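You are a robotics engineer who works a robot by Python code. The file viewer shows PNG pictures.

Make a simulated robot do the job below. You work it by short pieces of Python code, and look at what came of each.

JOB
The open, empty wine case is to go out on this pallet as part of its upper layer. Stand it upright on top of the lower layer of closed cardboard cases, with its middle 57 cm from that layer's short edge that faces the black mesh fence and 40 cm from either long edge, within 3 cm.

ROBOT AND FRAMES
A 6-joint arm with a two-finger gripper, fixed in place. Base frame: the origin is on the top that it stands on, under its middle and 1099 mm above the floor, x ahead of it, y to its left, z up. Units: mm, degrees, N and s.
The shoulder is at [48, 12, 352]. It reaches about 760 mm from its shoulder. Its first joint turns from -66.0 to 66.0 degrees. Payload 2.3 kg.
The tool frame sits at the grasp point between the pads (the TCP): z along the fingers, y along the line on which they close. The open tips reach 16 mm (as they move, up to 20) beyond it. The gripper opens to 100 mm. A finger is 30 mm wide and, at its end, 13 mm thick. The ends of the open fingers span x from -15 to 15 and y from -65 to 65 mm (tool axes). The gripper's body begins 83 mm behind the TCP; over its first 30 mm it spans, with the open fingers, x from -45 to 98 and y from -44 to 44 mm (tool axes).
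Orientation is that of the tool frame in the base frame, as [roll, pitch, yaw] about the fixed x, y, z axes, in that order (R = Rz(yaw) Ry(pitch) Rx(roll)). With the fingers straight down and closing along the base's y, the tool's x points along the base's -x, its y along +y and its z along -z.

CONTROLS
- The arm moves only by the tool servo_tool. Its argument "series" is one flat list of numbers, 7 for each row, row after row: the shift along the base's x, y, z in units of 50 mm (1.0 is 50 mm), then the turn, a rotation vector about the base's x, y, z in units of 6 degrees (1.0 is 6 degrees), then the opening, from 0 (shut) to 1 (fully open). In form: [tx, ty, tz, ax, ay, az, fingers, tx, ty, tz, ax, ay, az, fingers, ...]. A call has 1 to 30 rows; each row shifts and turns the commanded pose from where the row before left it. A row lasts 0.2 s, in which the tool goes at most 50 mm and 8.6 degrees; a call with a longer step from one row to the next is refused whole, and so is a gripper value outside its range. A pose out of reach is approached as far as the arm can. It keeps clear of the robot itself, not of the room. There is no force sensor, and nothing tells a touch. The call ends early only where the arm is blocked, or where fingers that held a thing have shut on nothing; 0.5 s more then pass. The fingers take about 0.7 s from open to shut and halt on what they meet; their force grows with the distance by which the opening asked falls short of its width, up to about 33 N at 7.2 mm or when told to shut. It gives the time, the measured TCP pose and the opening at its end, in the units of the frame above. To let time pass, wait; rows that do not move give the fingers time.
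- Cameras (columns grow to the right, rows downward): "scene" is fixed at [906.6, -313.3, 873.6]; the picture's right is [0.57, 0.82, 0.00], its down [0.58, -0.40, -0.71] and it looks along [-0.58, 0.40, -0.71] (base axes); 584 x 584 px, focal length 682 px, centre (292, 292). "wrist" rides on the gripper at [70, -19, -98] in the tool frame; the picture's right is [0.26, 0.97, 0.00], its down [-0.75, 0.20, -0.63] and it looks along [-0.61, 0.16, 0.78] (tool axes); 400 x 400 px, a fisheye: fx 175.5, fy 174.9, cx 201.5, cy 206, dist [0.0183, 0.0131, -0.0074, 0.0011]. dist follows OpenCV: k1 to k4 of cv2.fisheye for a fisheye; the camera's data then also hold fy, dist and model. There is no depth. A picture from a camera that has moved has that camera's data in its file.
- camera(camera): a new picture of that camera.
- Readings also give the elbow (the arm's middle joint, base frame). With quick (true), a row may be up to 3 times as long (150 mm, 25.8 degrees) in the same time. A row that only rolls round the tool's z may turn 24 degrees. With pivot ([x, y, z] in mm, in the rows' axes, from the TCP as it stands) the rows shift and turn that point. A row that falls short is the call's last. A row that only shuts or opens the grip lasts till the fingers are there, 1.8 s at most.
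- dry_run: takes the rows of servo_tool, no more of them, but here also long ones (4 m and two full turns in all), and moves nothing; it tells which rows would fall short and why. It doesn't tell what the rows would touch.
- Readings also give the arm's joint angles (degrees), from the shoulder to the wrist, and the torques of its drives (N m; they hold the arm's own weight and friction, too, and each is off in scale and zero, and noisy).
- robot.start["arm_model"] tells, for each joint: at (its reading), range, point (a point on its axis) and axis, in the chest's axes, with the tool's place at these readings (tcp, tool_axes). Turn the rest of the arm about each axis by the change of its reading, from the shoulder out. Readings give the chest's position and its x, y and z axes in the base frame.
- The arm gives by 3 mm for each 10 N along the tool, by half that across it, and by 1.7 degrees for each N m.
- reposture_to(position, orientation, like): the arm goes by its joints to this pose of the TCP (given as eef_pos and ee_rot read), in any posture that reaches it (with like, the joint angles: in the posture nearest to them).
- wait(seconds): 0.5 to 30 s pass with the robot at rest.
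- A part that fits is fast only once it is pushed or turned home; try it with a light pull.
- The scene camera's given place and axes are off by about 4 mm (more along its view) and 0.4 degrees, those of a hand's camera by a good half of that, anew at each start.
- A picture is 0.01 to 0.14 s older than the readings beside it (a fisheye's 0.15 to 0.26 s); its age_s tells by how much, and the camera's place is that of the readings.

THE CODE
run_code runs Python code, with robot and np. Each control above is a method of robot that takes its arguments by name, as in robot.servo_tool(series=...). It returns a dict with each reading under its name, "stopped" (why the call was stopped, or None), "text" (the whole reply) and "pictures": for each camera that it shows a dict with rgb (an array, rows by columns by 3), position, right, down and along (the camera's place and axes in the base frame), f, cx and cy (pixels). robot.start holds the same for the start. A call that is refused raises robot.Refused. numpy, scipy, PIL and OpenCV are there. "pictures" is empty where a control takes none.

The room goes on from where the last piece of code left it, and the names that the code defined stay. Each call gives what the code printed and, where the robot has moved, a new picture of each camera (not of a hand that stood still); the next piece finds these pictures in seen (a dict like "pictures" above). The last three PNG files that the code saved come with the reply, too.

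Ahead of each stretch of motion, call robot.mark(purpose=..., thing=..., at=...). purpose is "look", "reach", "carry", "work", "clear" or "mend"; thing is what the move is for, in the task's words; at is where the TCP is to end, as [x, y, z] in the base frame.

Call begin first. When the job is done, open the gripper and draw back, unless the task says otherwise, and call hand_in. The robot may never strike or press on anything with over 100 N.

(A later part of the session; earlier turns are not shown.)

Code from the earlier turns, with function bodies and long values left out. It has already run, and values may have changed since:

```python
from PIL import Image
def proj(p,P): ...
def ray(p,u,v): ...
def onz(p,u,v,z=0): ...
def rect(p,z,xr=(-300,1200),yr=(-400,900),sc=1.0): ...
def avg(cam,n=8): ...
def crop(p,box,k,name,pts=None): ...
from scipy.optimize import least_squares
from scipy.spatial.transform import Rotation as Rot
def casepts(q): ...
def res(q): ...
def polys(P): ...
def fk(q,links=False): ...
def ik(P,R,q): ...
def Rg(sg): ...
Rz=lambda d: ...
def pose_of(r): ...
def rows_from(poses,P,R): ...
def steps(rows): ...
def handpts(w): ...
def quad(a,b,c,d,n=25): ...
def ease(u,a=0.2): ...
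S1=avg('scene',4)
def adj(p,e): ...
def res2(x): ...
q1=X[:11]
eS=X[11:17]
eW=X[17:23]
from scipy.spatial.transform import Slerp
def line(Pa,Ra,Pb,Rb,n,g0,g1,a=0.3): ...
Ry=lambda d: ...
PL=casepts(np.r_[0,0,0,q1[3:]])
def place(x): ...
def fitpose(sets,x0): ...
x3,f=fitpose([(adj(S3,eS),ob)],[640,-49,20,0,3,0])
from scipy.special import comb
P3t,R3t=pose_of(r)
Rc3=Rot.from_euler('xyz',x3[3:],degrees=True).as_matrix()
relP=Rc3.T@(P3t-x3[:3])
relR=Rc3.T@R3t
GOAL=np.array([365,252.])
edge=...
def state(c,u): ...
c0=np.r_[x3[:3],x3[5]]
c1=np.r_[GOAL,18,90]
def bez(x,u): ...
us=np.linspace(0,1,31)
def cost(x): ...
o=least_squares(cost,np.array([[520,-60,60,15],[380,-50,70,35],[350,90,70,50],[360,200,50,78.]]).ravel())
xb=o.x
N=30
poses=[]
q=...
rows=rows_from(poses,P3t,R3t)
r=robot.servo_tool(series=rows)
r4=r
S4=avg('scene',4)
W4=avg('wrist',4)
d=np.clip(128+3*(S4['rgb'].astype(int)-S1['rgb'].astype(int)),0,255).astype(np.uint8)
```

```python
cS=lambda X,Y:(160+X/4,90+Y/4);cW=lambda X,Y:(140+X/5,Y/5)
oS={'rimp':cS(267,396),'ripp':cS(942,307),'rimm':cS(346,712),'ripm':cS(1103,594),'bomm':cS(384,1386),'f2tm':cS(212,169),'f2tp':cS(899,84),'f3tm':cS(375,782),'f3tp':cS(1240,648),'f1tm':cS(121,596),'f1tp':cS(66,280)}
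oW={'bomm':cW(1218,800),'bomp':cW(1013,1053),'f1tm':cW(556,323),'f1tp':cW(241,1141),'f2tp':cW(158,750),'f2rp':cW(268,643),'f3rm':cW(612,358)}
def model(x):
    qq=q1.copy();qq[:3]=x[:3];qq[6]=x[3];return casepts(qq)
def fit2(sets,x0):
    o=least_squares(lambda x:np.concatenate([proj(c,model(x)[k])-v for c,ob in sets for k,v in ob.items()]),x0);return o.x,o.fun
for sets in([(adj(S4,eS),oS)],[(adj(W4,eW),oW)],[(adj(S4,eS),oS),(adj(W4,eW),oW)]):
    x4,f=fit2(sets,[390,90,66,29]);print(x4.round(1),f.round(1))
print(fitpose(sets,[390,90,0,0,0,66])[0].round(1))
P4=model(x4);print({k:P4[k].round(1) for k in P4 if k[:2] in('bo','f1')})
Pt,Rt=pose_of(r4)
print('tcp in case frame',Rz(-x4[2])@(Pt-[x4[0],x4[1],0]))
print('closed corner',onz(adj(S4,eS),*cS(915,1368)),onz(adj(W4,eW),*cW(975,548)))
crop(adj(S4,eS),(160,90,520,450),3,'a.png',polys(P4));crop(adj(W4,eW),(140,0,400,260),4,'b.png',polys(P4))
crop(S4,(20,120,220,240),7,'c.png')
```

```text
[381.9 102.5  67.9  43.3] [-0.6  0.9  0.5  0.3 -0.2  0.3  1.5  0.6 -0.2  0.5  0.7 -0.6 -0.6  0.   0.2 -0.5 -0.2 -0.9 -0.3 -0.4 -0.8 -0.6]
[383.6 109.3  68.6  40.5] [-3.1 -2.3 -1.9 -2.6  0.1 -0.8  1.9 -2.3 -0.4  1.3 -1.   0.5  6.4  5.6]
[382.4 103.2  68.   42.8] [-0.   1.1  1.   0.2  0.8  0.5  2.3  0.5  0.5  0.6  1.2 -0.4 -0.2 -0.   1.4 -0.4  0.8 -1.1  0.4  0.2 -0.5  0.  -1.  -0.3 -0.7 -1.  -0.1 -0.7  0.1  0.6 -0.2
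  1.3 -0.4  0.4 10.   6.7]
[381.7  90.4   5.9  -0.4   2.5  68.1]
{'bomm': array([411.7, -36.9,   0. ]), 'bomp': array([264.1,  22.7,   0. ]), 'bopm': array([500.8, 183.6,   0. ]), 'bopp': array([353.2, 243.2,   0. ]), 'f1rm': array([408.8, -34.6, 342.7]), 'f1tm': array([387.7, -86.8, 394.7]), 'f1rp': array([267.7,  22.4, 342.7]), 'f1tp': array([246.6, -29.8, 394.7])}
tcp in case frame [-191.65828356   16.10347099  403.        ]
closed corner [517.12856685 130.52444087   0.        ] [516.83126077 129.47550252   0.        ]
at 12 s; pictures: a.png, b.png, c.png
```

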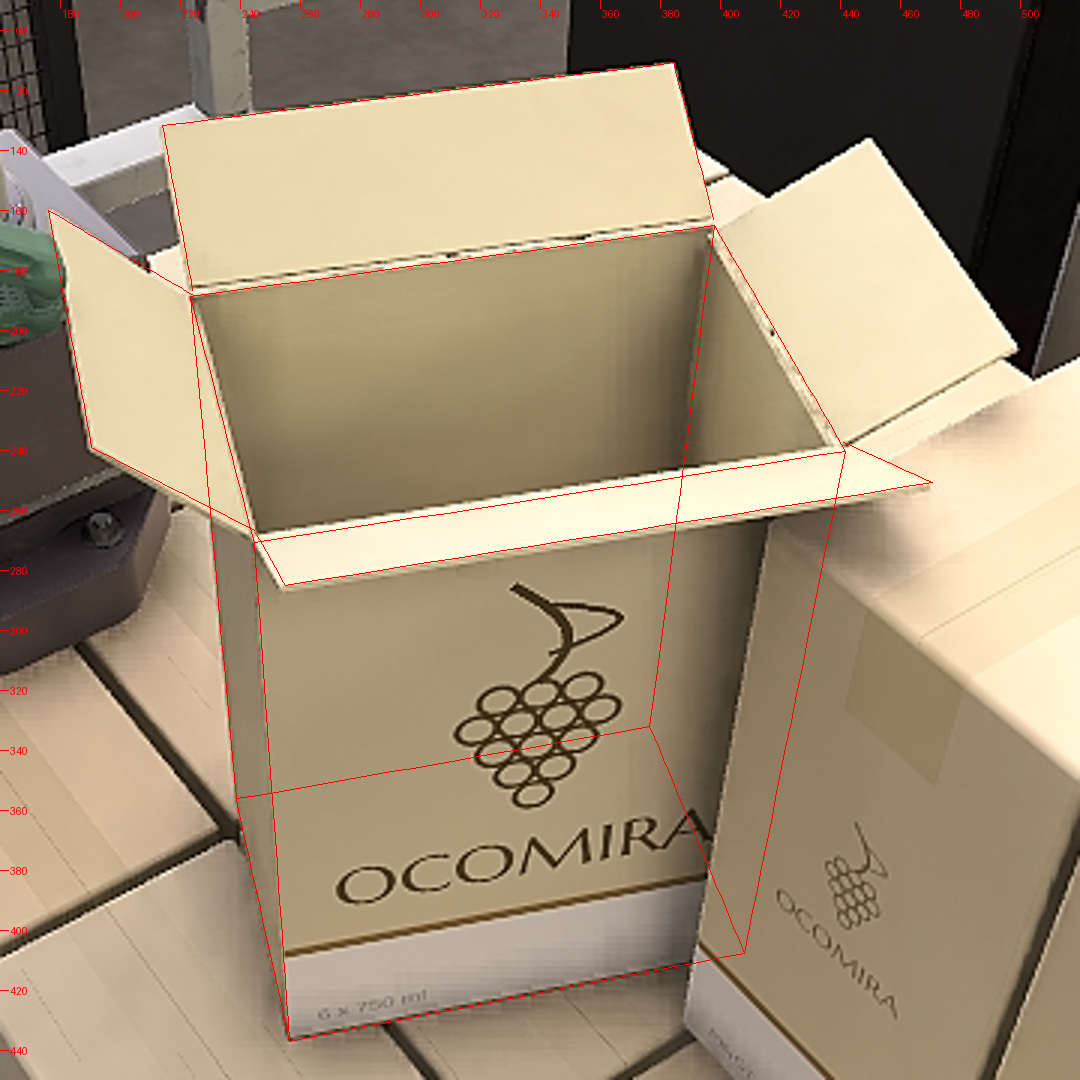

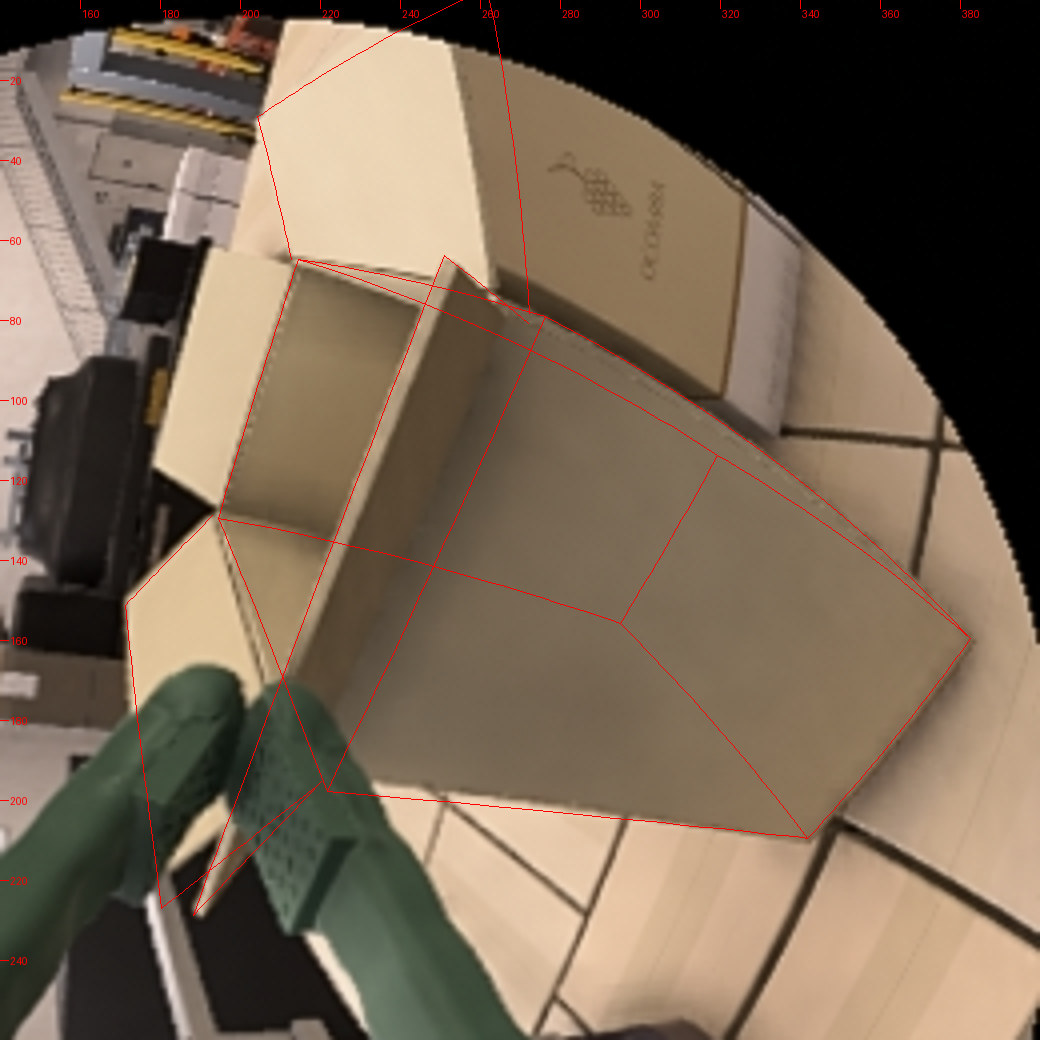

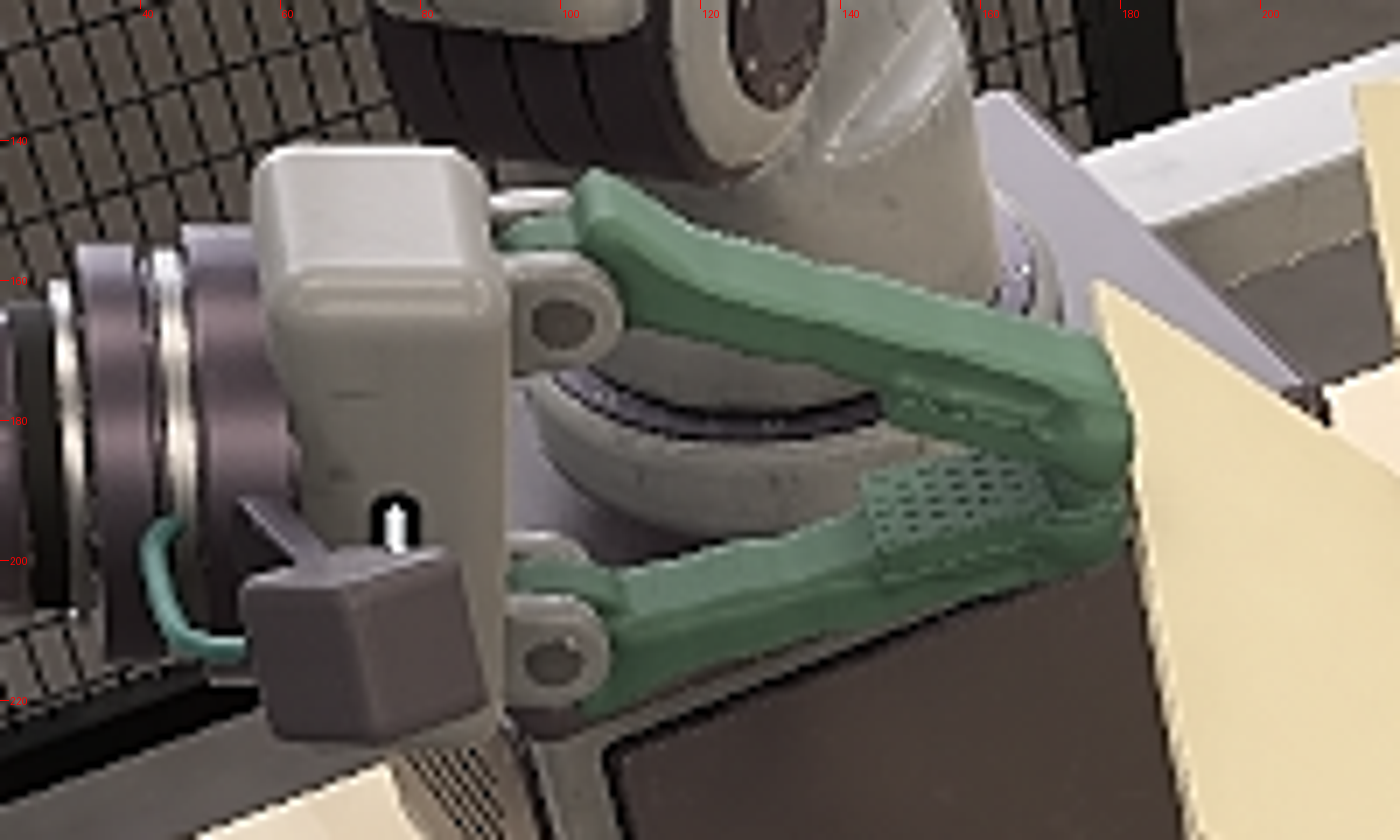

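```python
def model7(x):
    qq=np.r_[0,0,0,q1[3:]];qq[6]=x[6];L=casepts(qq)
    R=Rot.from_euler('xyz',x[3:6],degrees=True).as_matrix();return {k:R@v+x[:3] for k,v in L.items()}
def fit7(sets,x0):
    o=least_squares(lambda x:np.concatenate([proj(c,model7(x)[k])-v for c,ob in sets for k,v in ob.items()]),x0);return o.x,o.fun
for sets in([(adj(S4,eS),oS)],[(adj(W4,eW),oW)],[(adj(S4,eS),oS),(adj(W4,eW),oW)]):
    x4,f=fit7(sets,[390,90,0,0,0,66,35]);print(x4.round(1),f.round(1))
P4=model7(x4);print({k:P4[k].round(1) for k in P4 if k[:2] in('bo','f1')})
print('flap tip in tool',[(Rt.T@(P4[k]-Pt)).round(1) for k in('f1tm','f1tp','f1rm','f1rp')])
crop(adj(S4,eS),(160,90,520,450),3,'a.png',polys(P4));crop(adj(W4,eW),(140,0,400,260),4,'b.png',polys(P4))
print(np.abs(W4['rgb'].astype(int)-seen['wrist']['rgb']).mean())
Image.fromarray(np.hstack([r4['pictures']['wrist']['rgb'],seen['wrist']['rgb'],W4['rgb']])).resize((1800,600)).save('c.png')
```

```text
[380.  104.   -1.1   0.2  -0.1  67.9  43.3] [-0.5  0.9  0.3  0.2 -0.1  0.5  1.2  0.7 -0.  -0.4  0.8 -0.5 -0.7 -0.1  0.2 -0.2 -0.7 -0.6 -0.  -0.1 -0.6 -0.4]
[381.6  96.7   4.   -0.2   2.2  67.9  32.3] [ 0.4 -0.1 -0.3  0.2 -0.  -1.   0.6  0.2  0.2 -0.4 -0.4 -0.8 -0.6  1.9]
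[383.3  99.5   2.1  -0.2   0.5  67.9  40.3] [-0.  -0.3  1.4  0.3  0.7 -1.1  2.7  0.4 -1.4  0.9  1.5 -1.9  0.5 -0.   1.5 -2.4  1.6 -1.5 -1.4 -0.1 -1.9 -0.1  0.1 -0.5 -0.  -0.8 -0.4 -2.4 -0.4  1.5 -0.3
  0.8 -0.6 -0.1  7.6  4.6]
{'bomm': array([412.4, -40.6,   3.4]), 'bomp': array([264.8,  19.3,   2.9]), 'bopm': array([501.7, 179.8,   1.3]), 'bopp': array([354.2, 239.6,   0.8]), 'f1rm': array([409.6, -35.1, 346. ]), 'f1tm': array([387.7, -88.8, 396.1]), 'f1rp': array([268.6,  22.1, 345.5]), 'f1tp': array([246.6, -31.6, 395.6])}
flap tip in tool [array([93.9,  5. ,  8.8]), array([-57.7,   2.8,  22.1]), array([99.3, 41.5, 75.9]), array([-52.3,  39.3,  89.3])]
4.3635166666666665
Traceback (most recent call last):
  File "code20", line 13, in <module>
    Image.fromarray(np.hstack([r4['pictures']['wrist']['rgb'],seen['wrist']['rgb'],W4['rgb']])).resize((1800,600)).save('c.png')
                               ~~~~~~~~~~~~~~^^^^^^^^^
KeyError: 'wrist'
at 12 s; pictures: a.png, b.png
```

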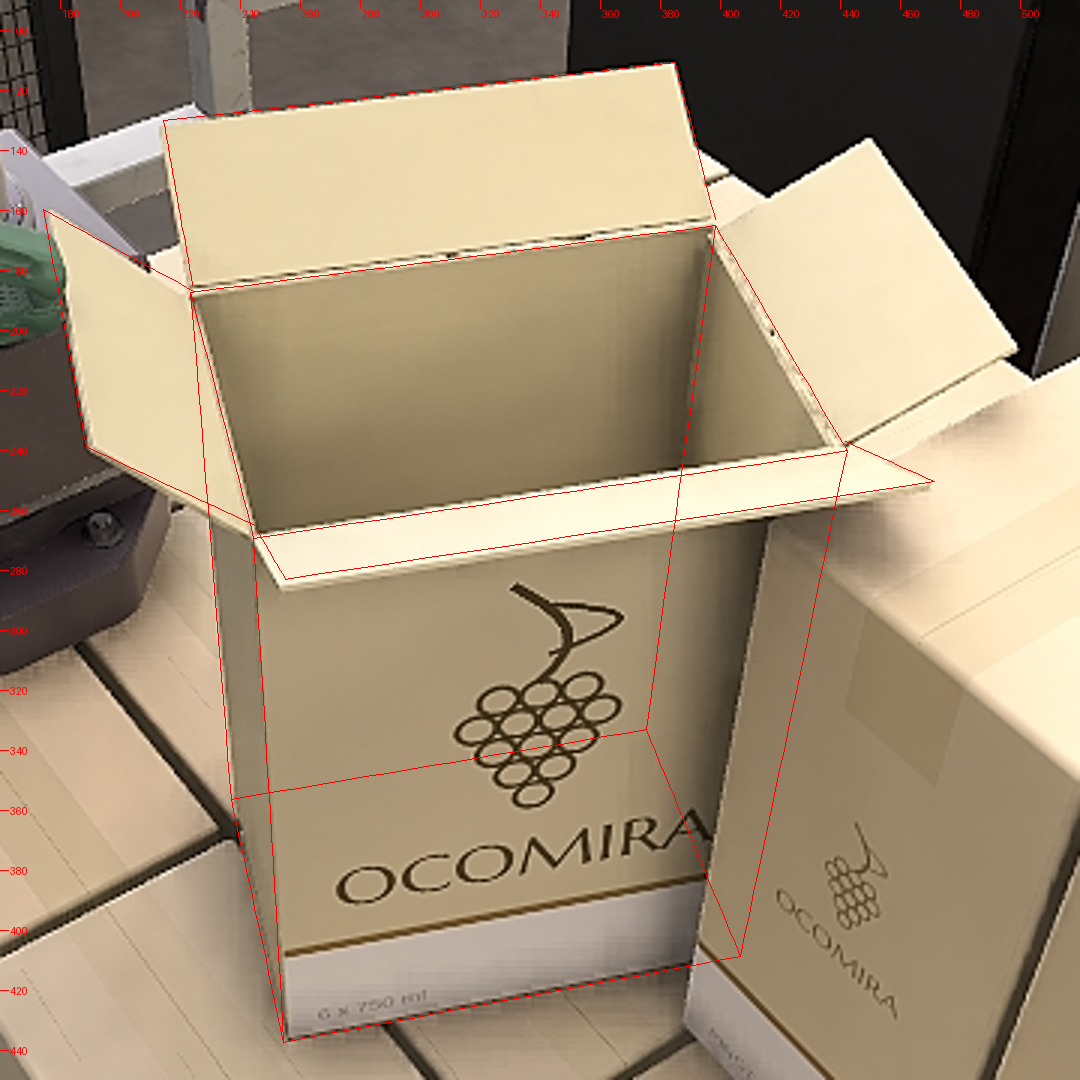

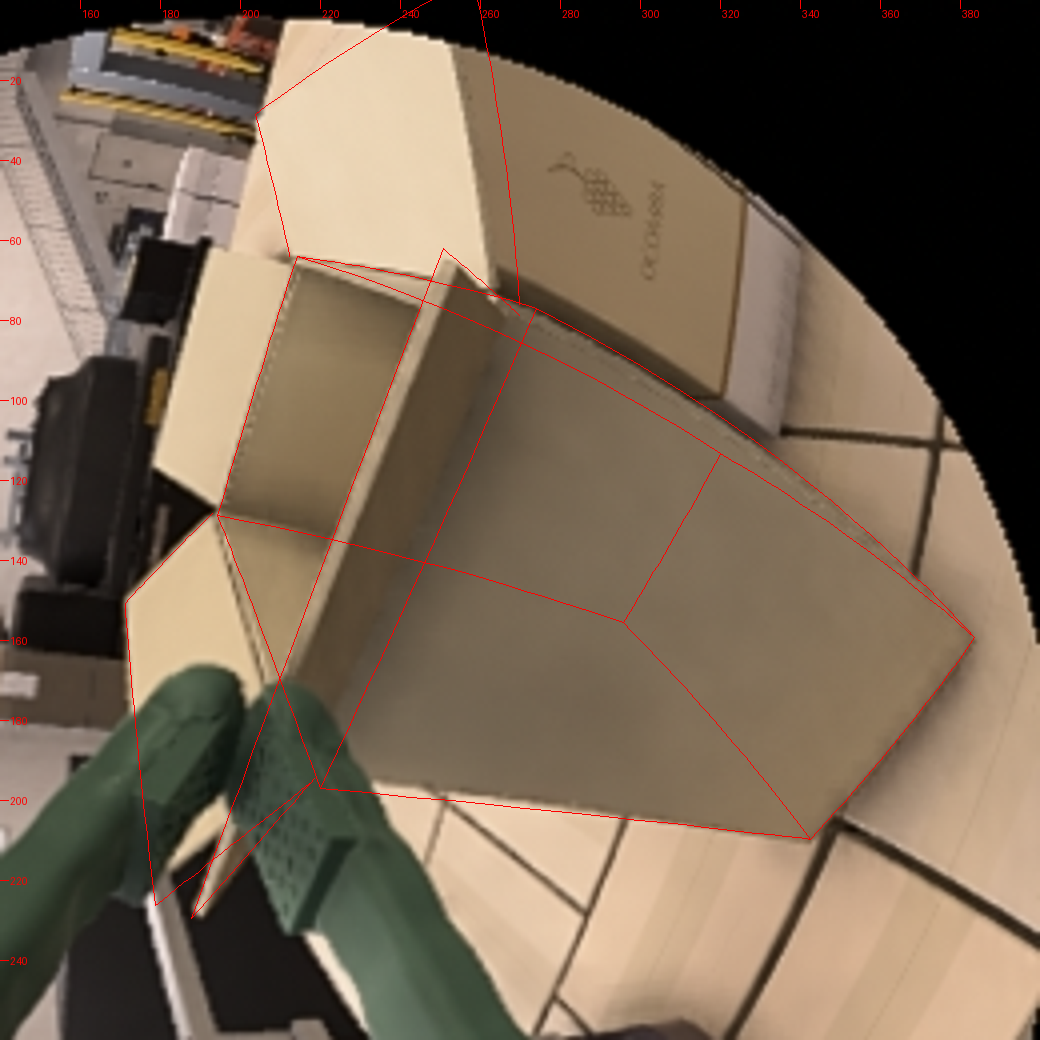

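```python
r=robot.wait(seconds=0.5);print(r['text'])
S5=avg('scene',4);W5=avg('wrist',4)
P4=model7([381.5,103,0,0,0,67.9,43.3])
crop(adj(S5,eS),(160,90,520,450),3,'a.png',polys(P4));crop(adj(W5,eW),(140,0,400,260),5,'b.png',polys(P4))
```

```text
time: 12.9
eef_pos: [295.7, -68.5, 402.9]
ee_rot: [-102.4, 0.1, -17.1]
width: 0.0
joint angles: [48.6, 21.2, 0.0, 119.1, -122.6, -99.2, -56.4]
joint torques: [-0.36, -5.41, -0.89, -2.42, 0.56, -1.06, 0.01]
elbow: [119.7, -136.0, 621.1]
chest position: [-0.9, -1.1, 352.0]
chest axes: [[1.0, 0.0, 0.0], [0.0, 1.0, 0.0], [0.0, 0.0, 1.0]]
at 13 s; pictures: scene, wrist, a.png, b.png
```

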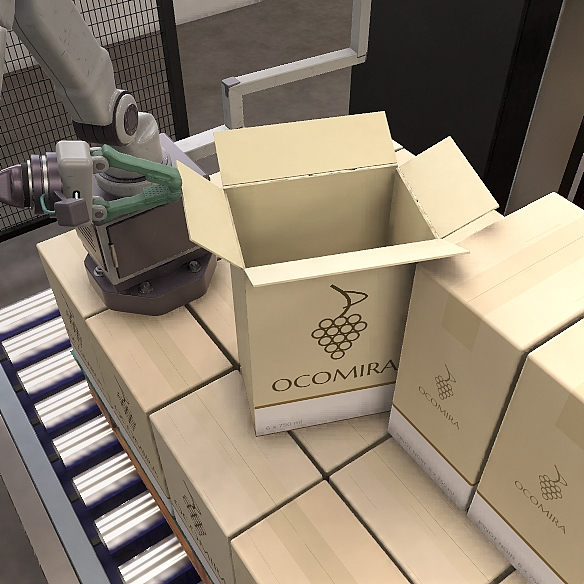

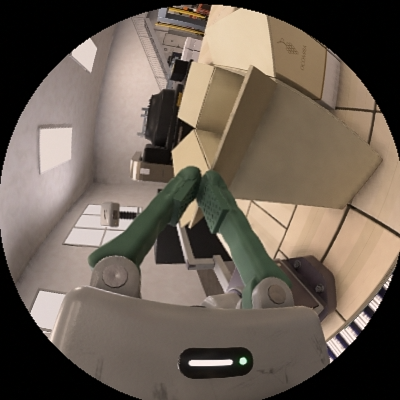

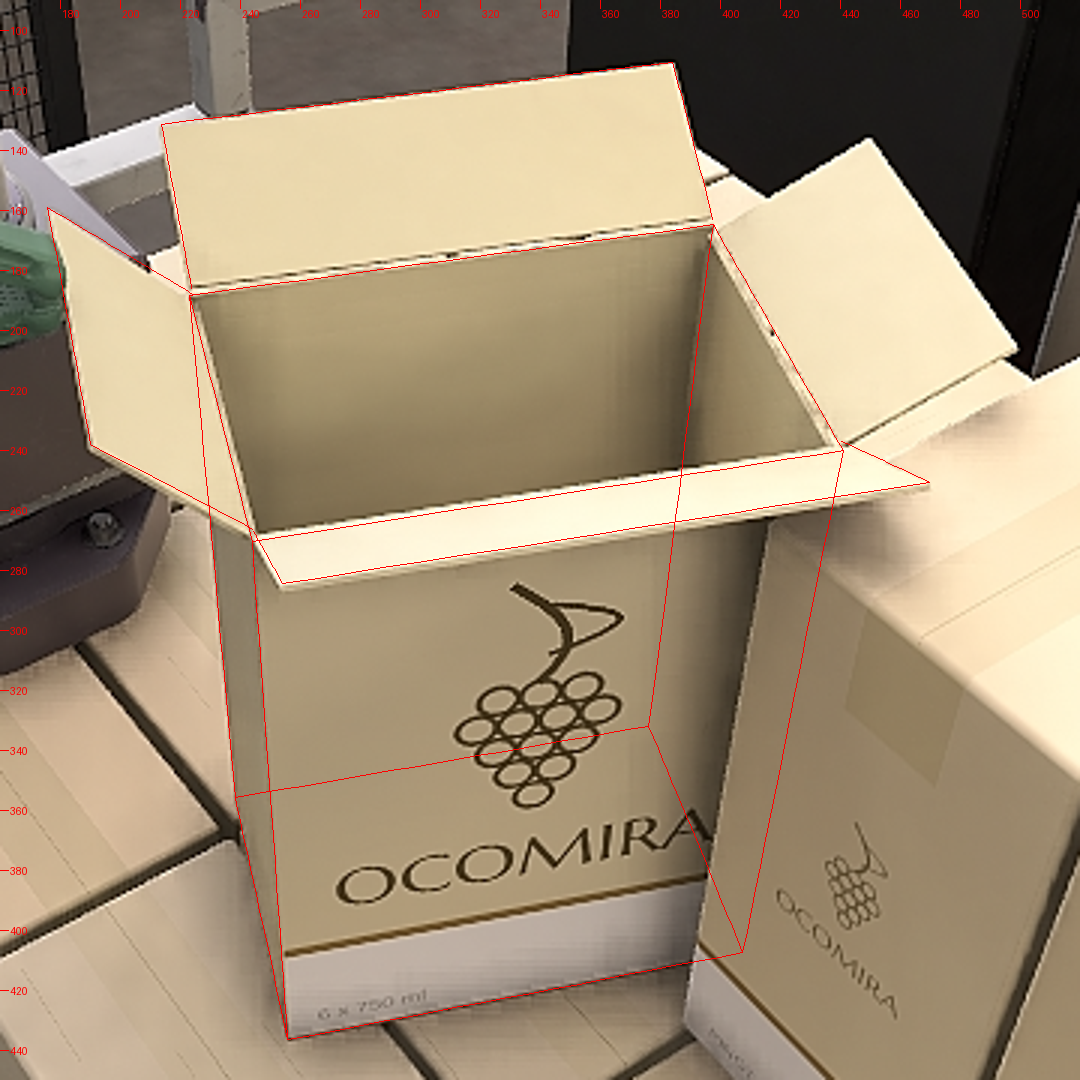

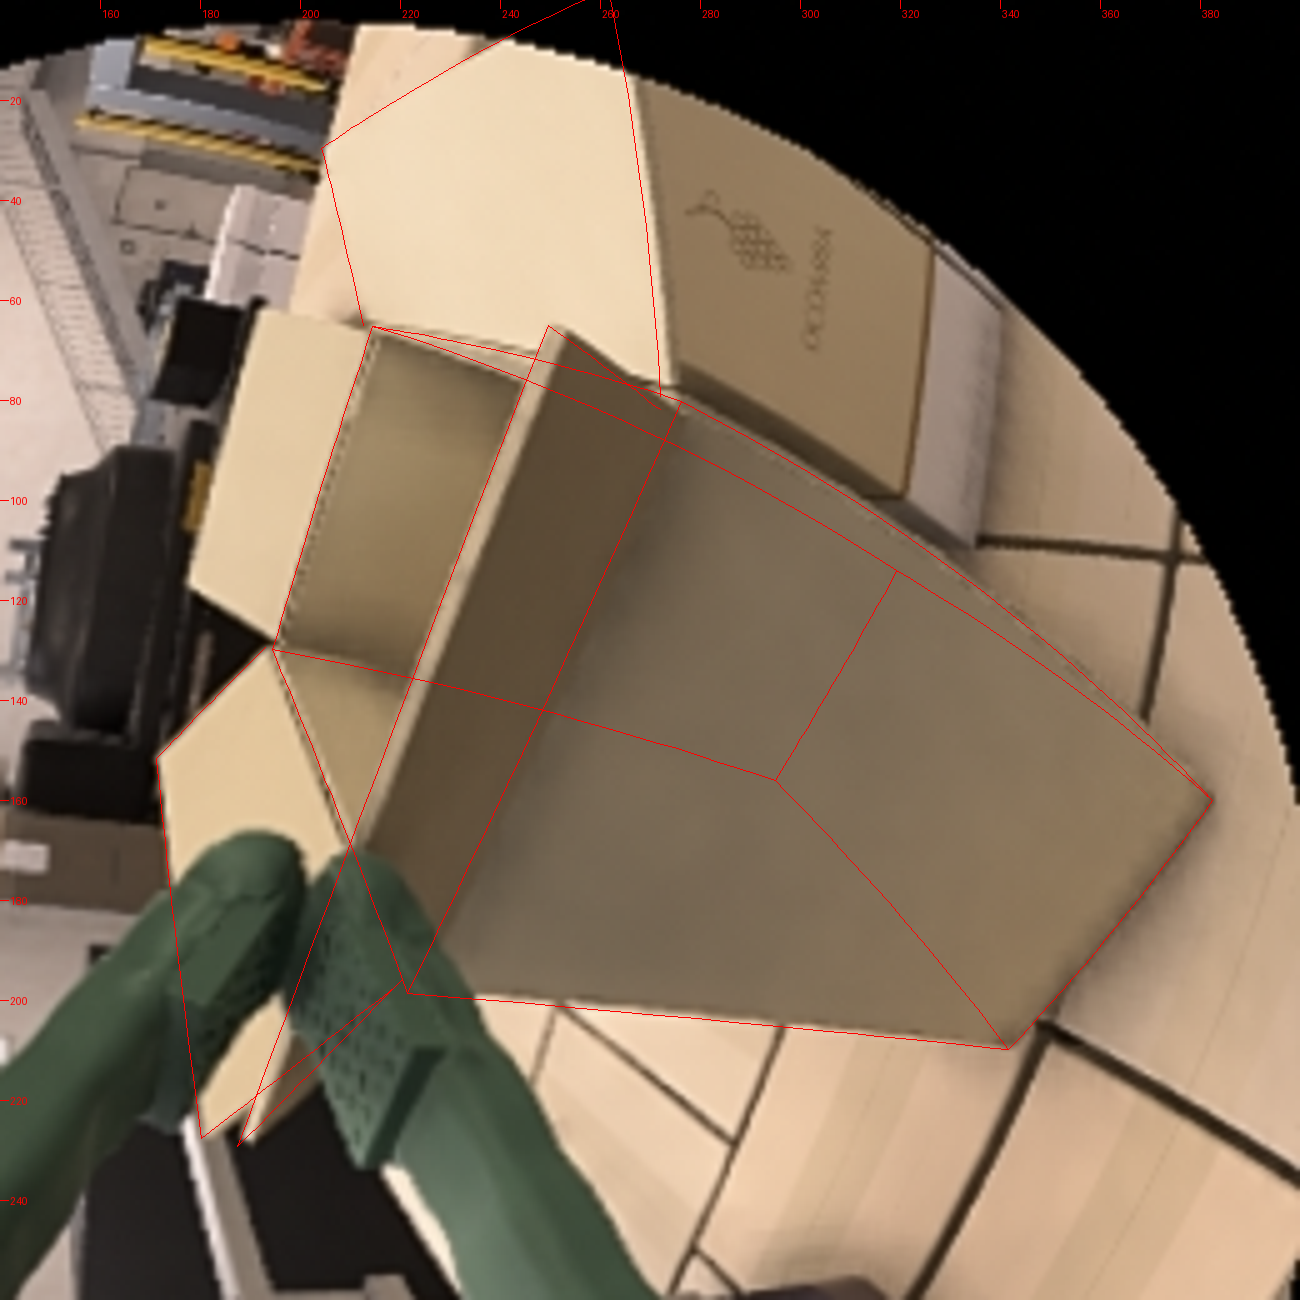

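```python
C4=np.array([382,103,0.]);Y4=Rz(67.9)
def Rtool(pitch):
    a=np.radians(pitch);z=np.array([np.cos(a),0,-np.sin(a)]);y=-np.array([np.sin(a),0,np.cos(a)]);return np.stack([np.cross(y,z),y,z],1)
Pa,Ra=pose_of(r);Rb=Y4@Rtool(17)
t0=Y4.T@(Pa+17*Ra[:,2]-C4);print(t0)
sl=Slerp([0,1],Rot.from_matrix([Ra,Rb]))
way=[((-181,14,399),.15,.15),((-187,9,398),.45,.4),((-188,4,396),.75,.6),((-186,1,393),.95,.6),((-181,0,388),1,.6),((-171,0,380),1,.6),((-158,0,369),1,.6),((-145,0,358),1,.6),((-134,0,349),1,.55),((-130,0,346.2),1,.45)]
poses=[]
for t,u,g in way:
    R=sl(u).as_matrix();poses.append((C4+Y4@np.array(t,float)-17*R[:,2],R,g))
rows=rows_from(poses,Pa,Ra);print(steps(rows))
d=robot.dry_run(series=rows)['text'];print(d)
if 'every row' in d:
    robot.mark(purpose='mend',thing='open, empty wine case',at=poses[-1][0].round().tolist())
    r=robot.servo_tool(series=rows);print(r['text'],poses[-1][0])
    if r['stopped'] is None and np.linalg.norm(pose_of(r)[0]-poses[-1][0])<4:
        r=robot.servo_tool(series=[0,0,0,0,0,0,0]);print(r['text'])
```

```text
[-174.82812173   16.89039096  399.249505  ]
(array([ 7.,  8.,  5.,  4.,  7., 13., 17., 17., 14.,  5.]), array([1. , 2. , 2. , 1.4, 0.3, 0. , 0. , 0. , 0. , 0. ]))
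every row is in reach
time: 15.4
eef_pos: [328.6, -32.3, 351.0]
ee_rot: [-107.4, -0.1, -21.8]
width: 44.9
joint angles: [41.2, 23.9, 0.0, 126.6, -115.1, -84.1, -62.3]
joint torques: [-0.71, -5.7, -1.0, -2.06, 0.56, -0.96, 0.07]
elbow: [148.1, -128.2, 611.9]
joints allow a turn about the tool's z of: [230.0, -110.0]
chest position: [-0.9, -1.1, 352.0]
chest axes: [[1.0, 0.0, 0.0], [0.0, 1.0, 0.0], [0.0, 0.0, 1.0]] [326.97449991 -32.51146553 351.17031898]
time: 16.1
eef_pos: [328.5, -32.4, 350.6]
ee_rot: [-107.4, 0.0, -21.8]
width: 3.3
joint angles: [41.2, 23.9, 0.0, 126.6, -115.2, -83.9, -62.2]
joint torques: [-0.53, -5.63, -0.88, -2.14, 0.54, -1.32, 0.01]
elbow: [148.1, -128.2, 611.9]
joints allow a turn about the tool's z of: [230.0, -110.0]
chest position: [-0.9, -1.1, 352.0]
chest axes: [[1.0, 0.0, 0.0], [0.0, 1.0, 0.0], [0.0, 0.0, 1.0]]
at 16 s; pictures: scene, wrist
```

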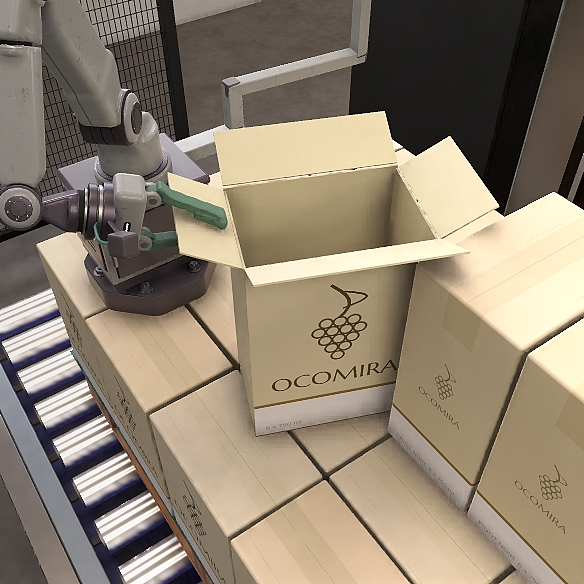

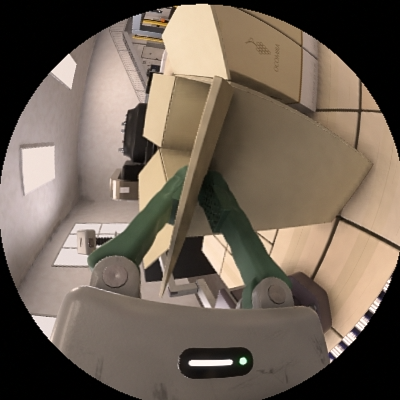

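```python
W6=avg('wrist',2)
Pa,Ra=pose_of(r);tipc=Y4.T@(Pa+17*Ra[:,2]-C4);Rrel=Y4.T@Ra;print(tipc)
sm=lambda u:(lambda v:v*v*(3-2*v))(min(1,max(0,u)))
N=14;poses=[]
for i in range(1,N+1):
    t=i/N;up=sm(t/0.3);yw=sm((t-0.08)/0.75);f=sm((t-0.14)/0.86)
    c=np.array([382+(365-382)*sm((t-0.08)/0.45),103+(246-103)*f,20*up-5*sm((t-.7)/.3),67.9+21.9*yw])
    R=Rz(c[3])@Ry(-5.3*up)@Rrel;p=c[:3]+Rz(c[3])@tipc-17*R[:,2]
    poses.append((p,R,0));print(c.round(),p.round(),round(state(c,1)[2]))
rows=rows_from(poses,Pa,Ra);print(steps(rows))
d=robot.dry_run(series=rows)['text'];print(d)
if 'every row' in d:
    robot.mark(purpose='carry',thing='open, empty wine case',at=[366,106,349])
    r=robot.servo_tool(series=rows);print(r['text'])
```

```text
[-129.35811148   -1.28654522  345.51630653]
[382. 103.   3.  68.] [328. -32. 353.] 13
[381. 103.   9.  68.] [329. -33. 359.] 14
[378. 106.  16.  70.] [329. -31. 365.] 19
[375. 114.  20.  72.] [331. -25. 369.] 26
[371. 126.  20.  75.] [333. -15. 369.] 34
[367. 140.  20.  78.] [337.  -2. 369.] 43
[365. 157.  20.  81.] [343.  13. 369.] 50
[365. 175.  20.  84.] [351.  30. 369.] 56
[365. 192.  20.  86.] [357.  47. 369.] 61
[365. 209.  20.  88.] [362.  63. 369.] 65
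[365. 224.  19.  90.] [365.  78. 368.] 68
[365. 235.  17.  90.] [366.  89. 366.] 68
[365. 243.  16.  90.] [366.  97. 365.] 68
[365. 246.  15.  90.] [366. 100. 364.] 68
(array([ 3.,  6.,  6.,  7., 10., 14., 16., 18., 18., 17., 15., 12.,  8.,  3.]), array([0.8, 1.8, 2.3, 2.4, 2.7, 3. , 3.1, 3. , 2.6, 2. , 1.2, 0.2, 0. , 0. ]))
every row is in reach
time: 19.4
eef_pos: [366.4, 99.4, 366.0]
ee_rot: [-101.9, -0.1, -0.3]
width: 3.3
joint angles: [16.6, 30.2, 0.0, 115.5, -110.1, -89.1, -57.4]
joint torques: [-0.42, -6.4, -0.92, -2.34, 1.01, -1.77, -0.04]
elbow: [215.1, -63.9, 596.2]
joints allow a turn about the tool's z of: [230.0, -110.0]
chest position: [-0.9, -1.1, 352.0]
chest axes: [[1.0, 0.0, 0.0], [0.0, 1.0, 0.0], [0.0, 0.0, 1.0]]
at 19 s; pictures: scene, wrist
```

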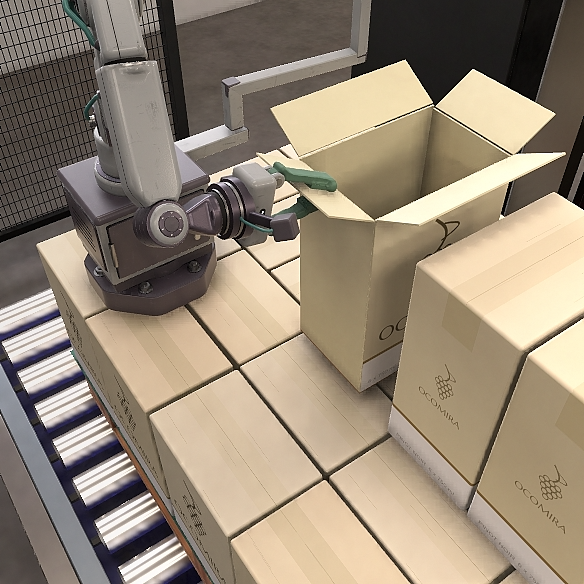

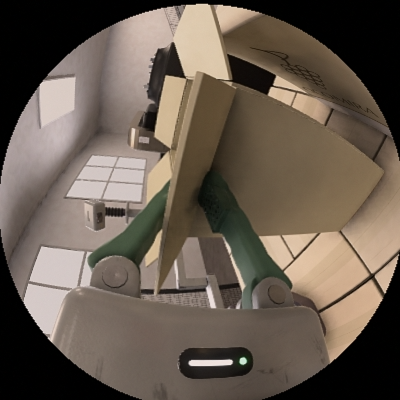

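```python
S7=avg('scene',4);W7=avg('wrist',4)
oS={'ripp':(433.5,108.5),'rimm':(375,219.5),'ripm':(511,155.5),'bomm':(361,392),'bomp':(301,332),'f2tm':(271,108.5),'f2tp':(405.5,60),'f3tm':(419,224),'f3tp':(565,153)}
oW={'bomm':(383.5,171),'bomp':(340,230)}
x7,f=fitpose([(adj(S7,eS),oS),(adj(W7,eW),oW)],[365,246,15,0,0,90]);print(x7.round(1),f.round(1))
P7=place(x7);print({k:P7[k].round(1) for k in P7 if k[:2]=='bo'})
crop(adj(S7,eS),(240,40,584,400),4,'a.png',polys(P7));crop(adj(W7,eW),(140,0,400,300),4,'b.png',polys(P7))
```

```text
[368.  251.4  16.2  -0.6  -0.7  89.4] [-0.2 -0.8  0.8  0.1  0.7  0.3 -0.6  1.8  0.6 -1.4 -0.   0.6 -0.4  0.5 -0.3 -0.3 -0.1 -0.6  0.3  0.5 -0.8  0.1]
{'bomm': array([446.3, 131.7,  15.4]), 'bomp': array([287.1, 133.4,  13.9]), 'bopm': array([448.8, 369.4,  18.5]), 'bopp': array([289.6, 371.1,  16.9])}
at 19 s; pictures: a.png, b.png
```

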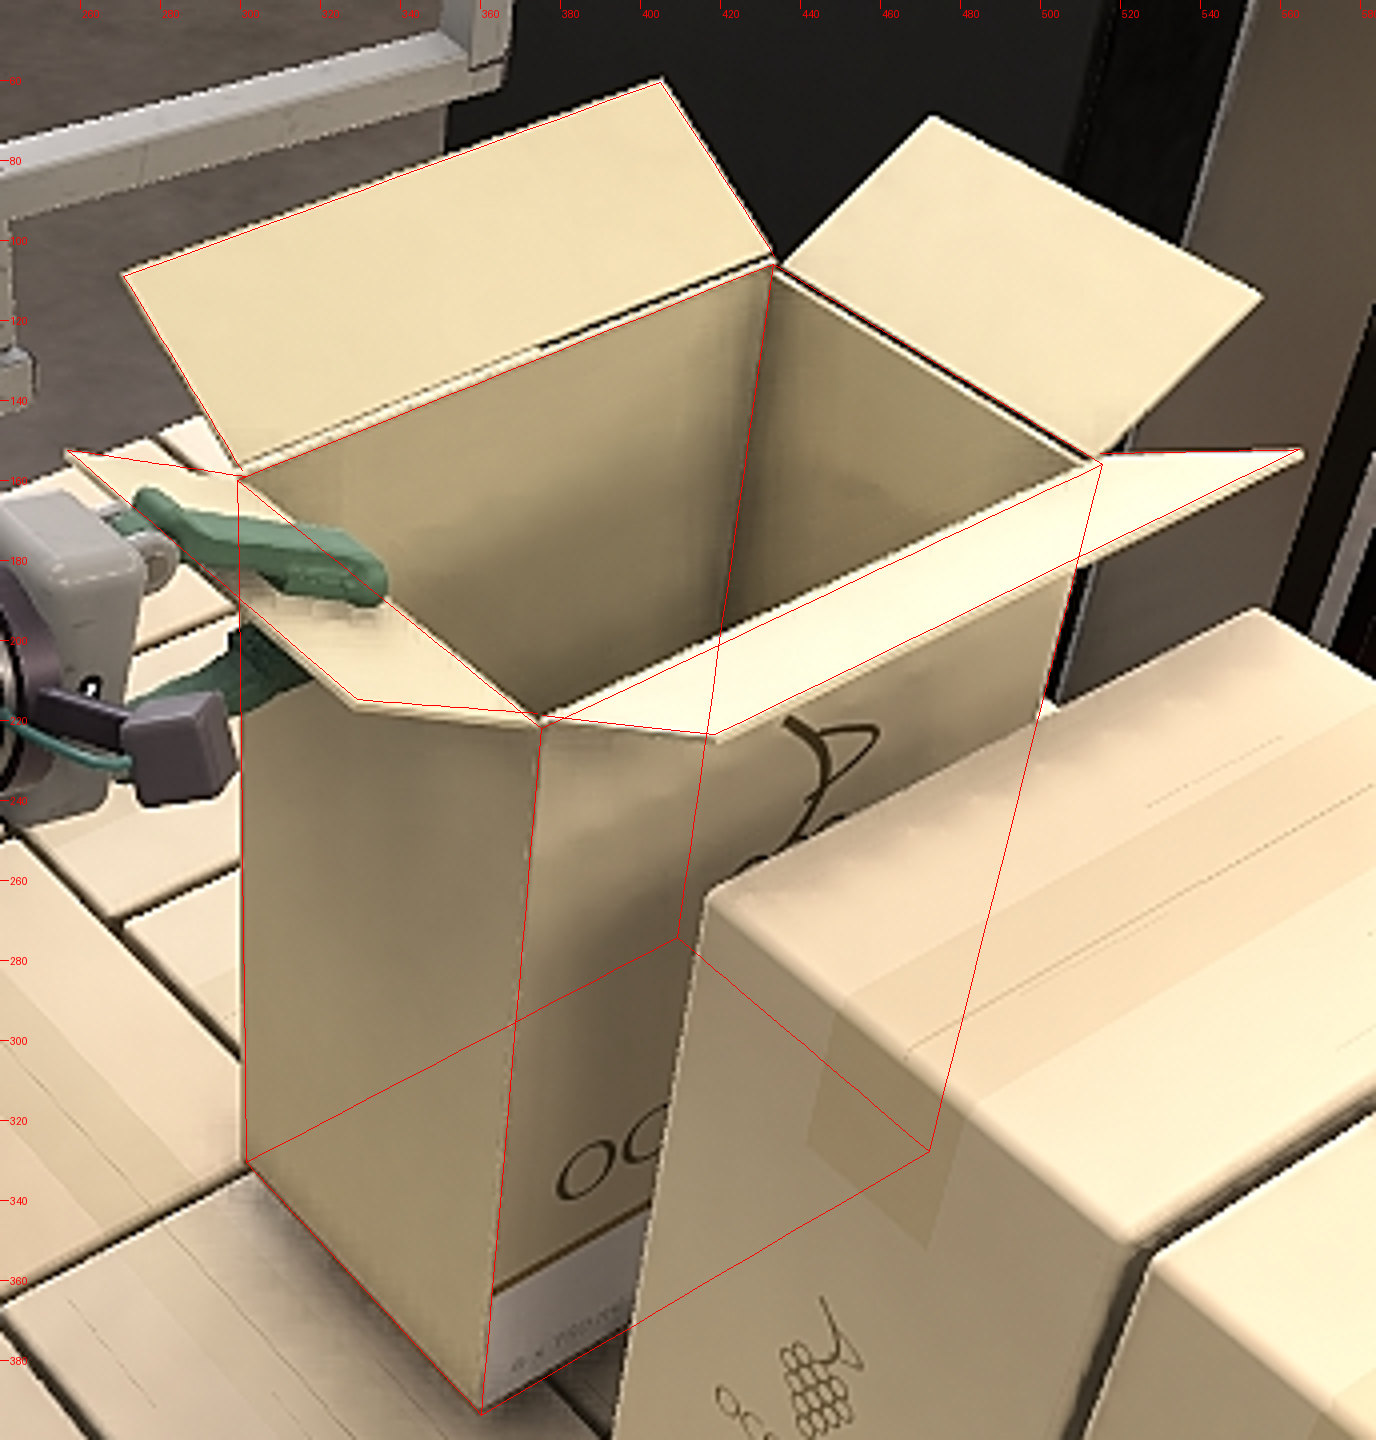

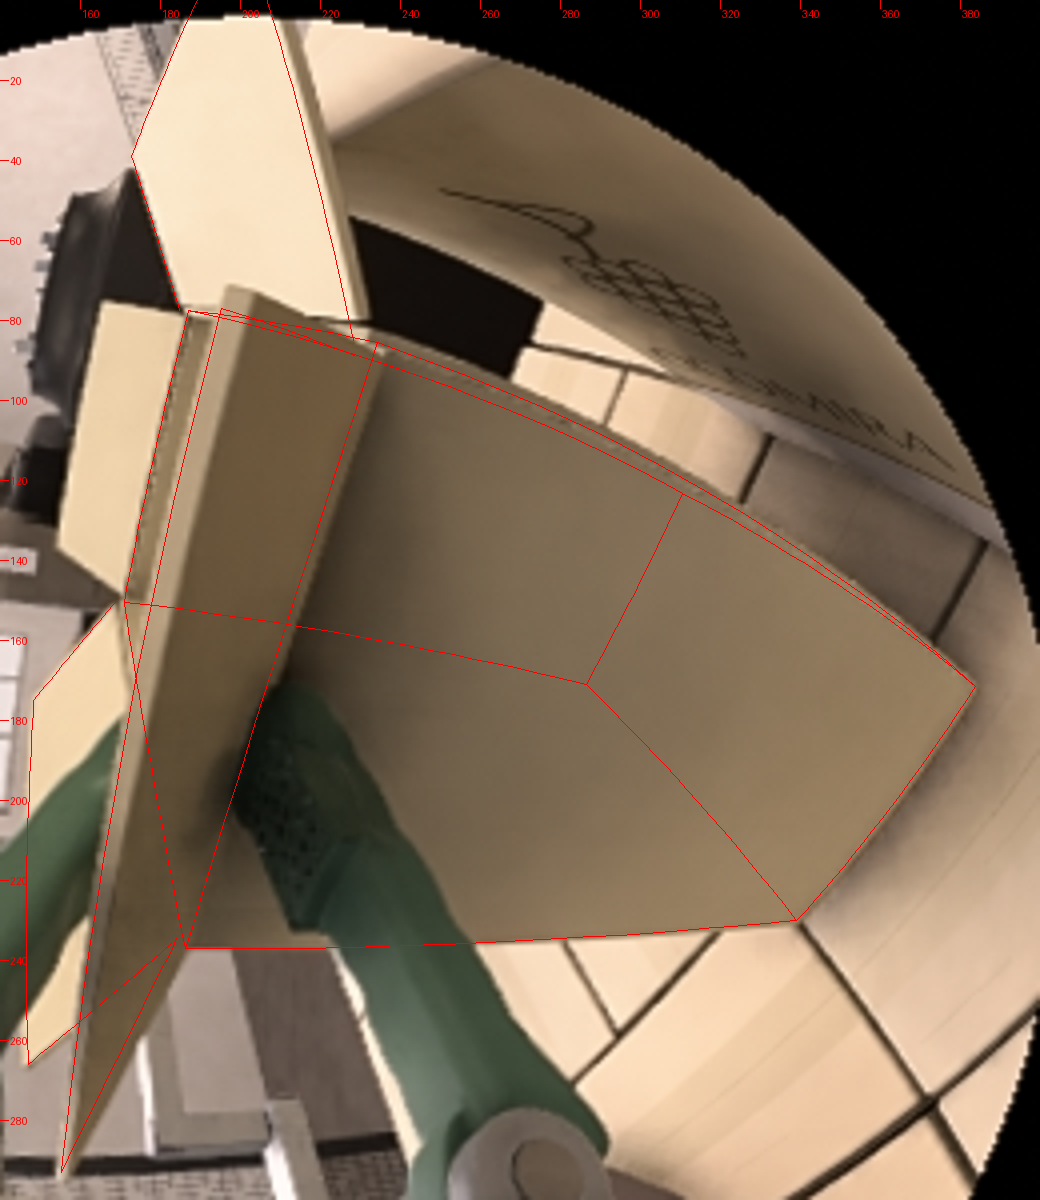

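```python
Pa,Ra=pose_of(r);ta=Pa+17*Ra[:,2];tb=np.array([365.,121,345.5]);poses=[]
for fxy,fz,dp in[(.3,.12,.3),(.7,.38,.6),(1,.66,.8),(1,.87,1.2),(1,.97,2.8),(1,1,4.8)]:
    R=Rot.from_euler('x',-dp,degrees=True).as_matrix()@Rz(.4*fxy)@Ra
    poses.append((ta+(tb-ta)*[fxy,fxy,fz]-17*R[:,2],R,0))
rows=rows_from(poses,Pa,Ra);print(ta,poses[-1][0],poses[-1][1][:,2])
robot.mark(purpose='carry',thing='open, empty wine case',at=poses[-1][0].round().tolist())
r=robot.servo_tool(series=rows);print(r['text'])
S8=avg('scene',3);W8=avg('wrist',3);P8=place(np.array([365,251,0,0,0,90.]))
crop(adj(S8,eS),(240,40,584,420),3,'a.png',polys(P8));crop(adj(W8,eW),(140,0,400,300),3,'b.png',polys(P8))
```

```text
[366.49321655 116.03439269 362.49453419] [365.02291474 104.71703175 350.38512229] [-0.00134793  0.95782166 -0.28736013]
time: 21.1
eef_pos: [364.9, 104.5, 351.1]
ee_rot: [-106.1, 0.1, 0.5]
width: 3.3
joint angles: [15.2, 30.2, 0.0, 115.7, -111.8, -85.3, -57.1]
joint torques: [-0.54, -6.55, -1.0, -1.63, 0.51, -1.07, -0.05]
elbow: [212.7, -58.4, 598.1]
joints allow a turn about the tool's z of: [230.0, -110.0]
chest position: [-0.9, -1.1, 352.0]
chest axes: [[1.0, 0.0, 0.0], [0.0, 1.0, 0.0], [0.0, 0.0, 1.0]]
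at 21 s; pictures: scene, wrist, a.png, b.png
```

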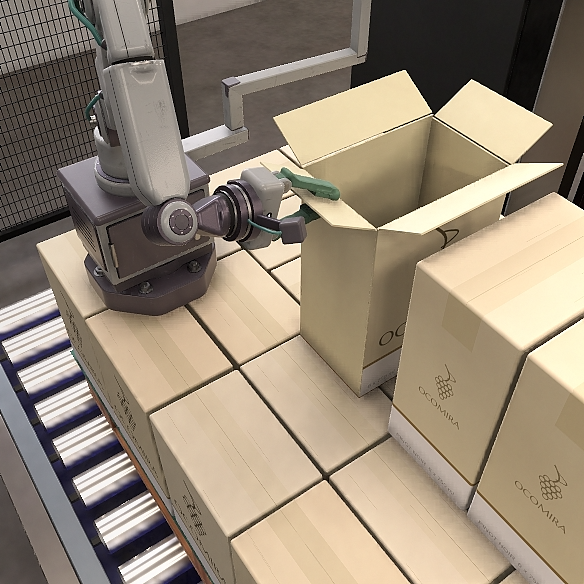

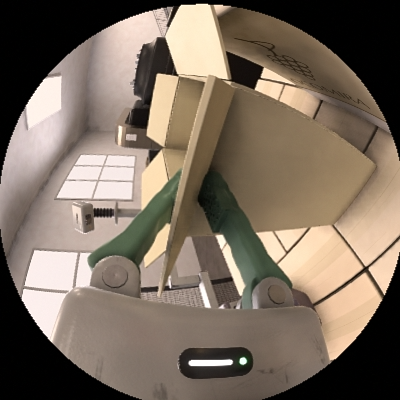

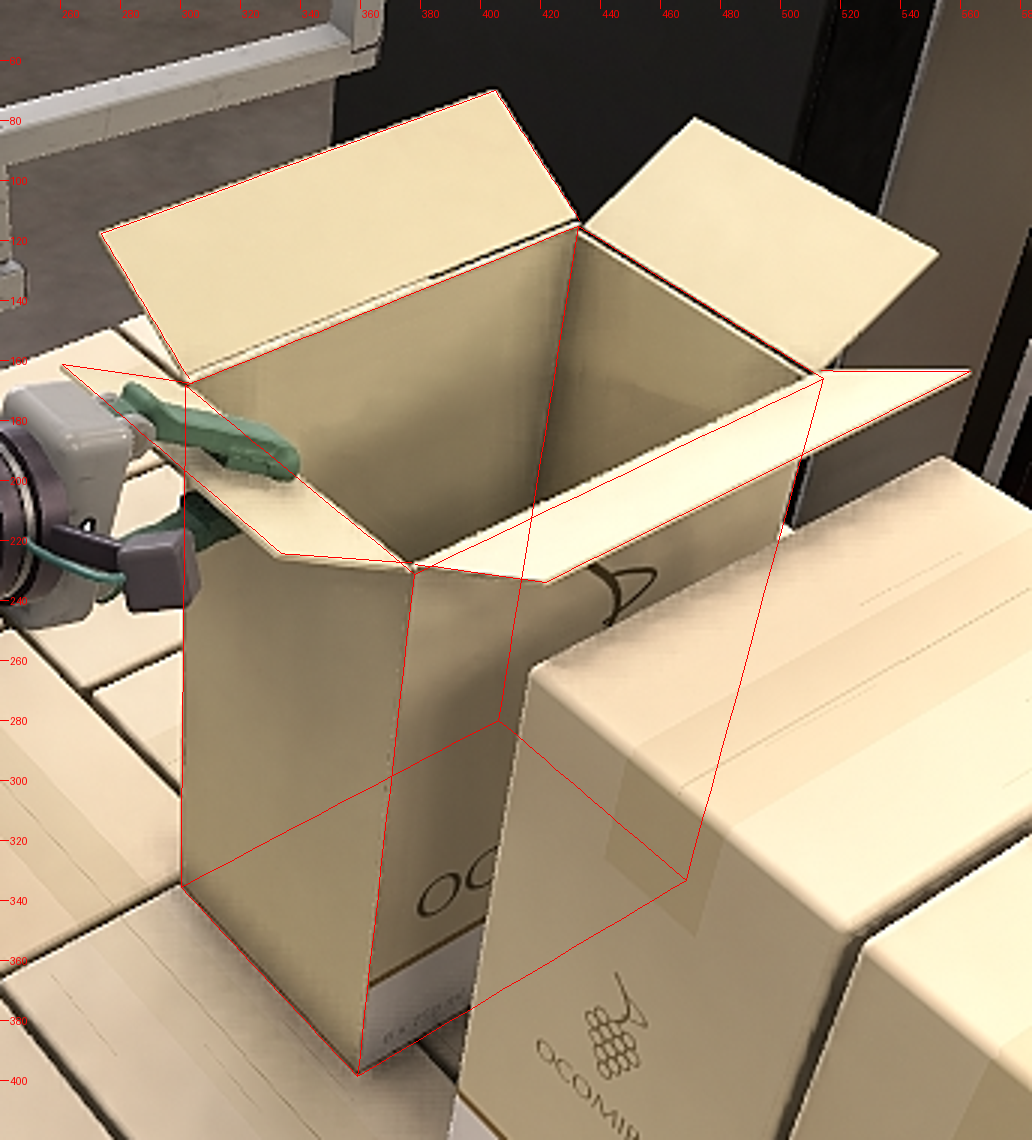

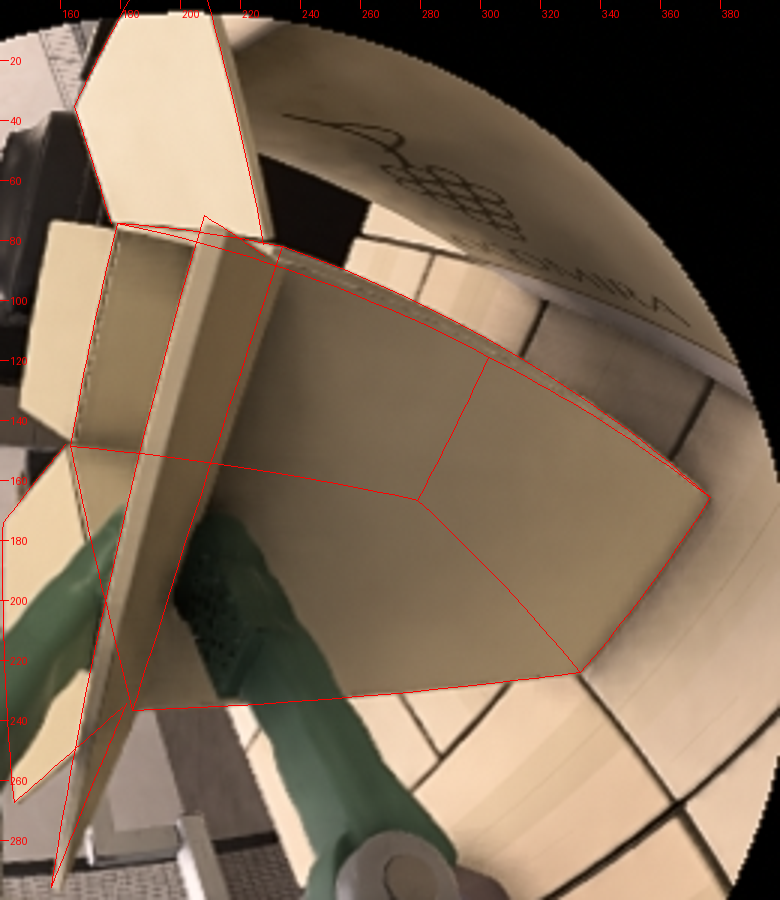

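```python
Pa,Ra=pose_of(r);dv=np.array([0,-np.cos(np.radians(29)),np.sin(np.radians(29))])
poses=[(Pa+dv*d,Ra,g) for d,g in[(0,.45),(6,.55),(22,.65),(48,.75),(80,.85),(114,.95),(144,1),(164,1),(172,1)]]
rows=rows_from(poses,Pa,Ra);rows=[0.0 if abs(v)<1e-9 else v for v in rows]
d=robot.dry_run(series=rows)['text'];print(d)
if 'every row' in d:
    robot.mark(purpose='clear',thing='open, empty wine case',at=poses[-1][0].round().tolist())
    r=robot.servo_tool(series=rows);print(r['text'])
S9=avg('scene',3);W9=avg('wrist',3)
layer=[[[-205,-151,0],[-205,654,0],[995,654,0],[995,-151,0],[-205,-151,0]]]
crop(adj(S9,eS),(0,0,584,584),2,'a.png',polys(P8)+layer);crop(adj(W9,eW),(100,0,400,400),3,'b.png',polys(P8)+layer)
```

```text
every row is in reach
time: 23.7
eef_pos: [362.9, -45.0, 433.2]
ee_rot: [-107.0, 0.0, 0.2]
width: 100.2
joint angles: [34.4, 29.5, 0.0, 91.1, -123.9, -108.6, -41.7]
joint torques: [-0.09, -7.2, -0.76, -2.98, 0.77, -0.86, 0.04]
elbow: [180.7, -122.9, 598.3]
joints allow a turn about the tool's z of: [210.0, -130.0]
chest position: [-0.9, -1.1, 352.0]
chest axes: [[1.0, 0.0, 0.0], [0.0, 1.0, 0.0], [0.0, 0.0, 1.0]]
at 24 s; pictures: scene, wrist, a.png, b.png
```

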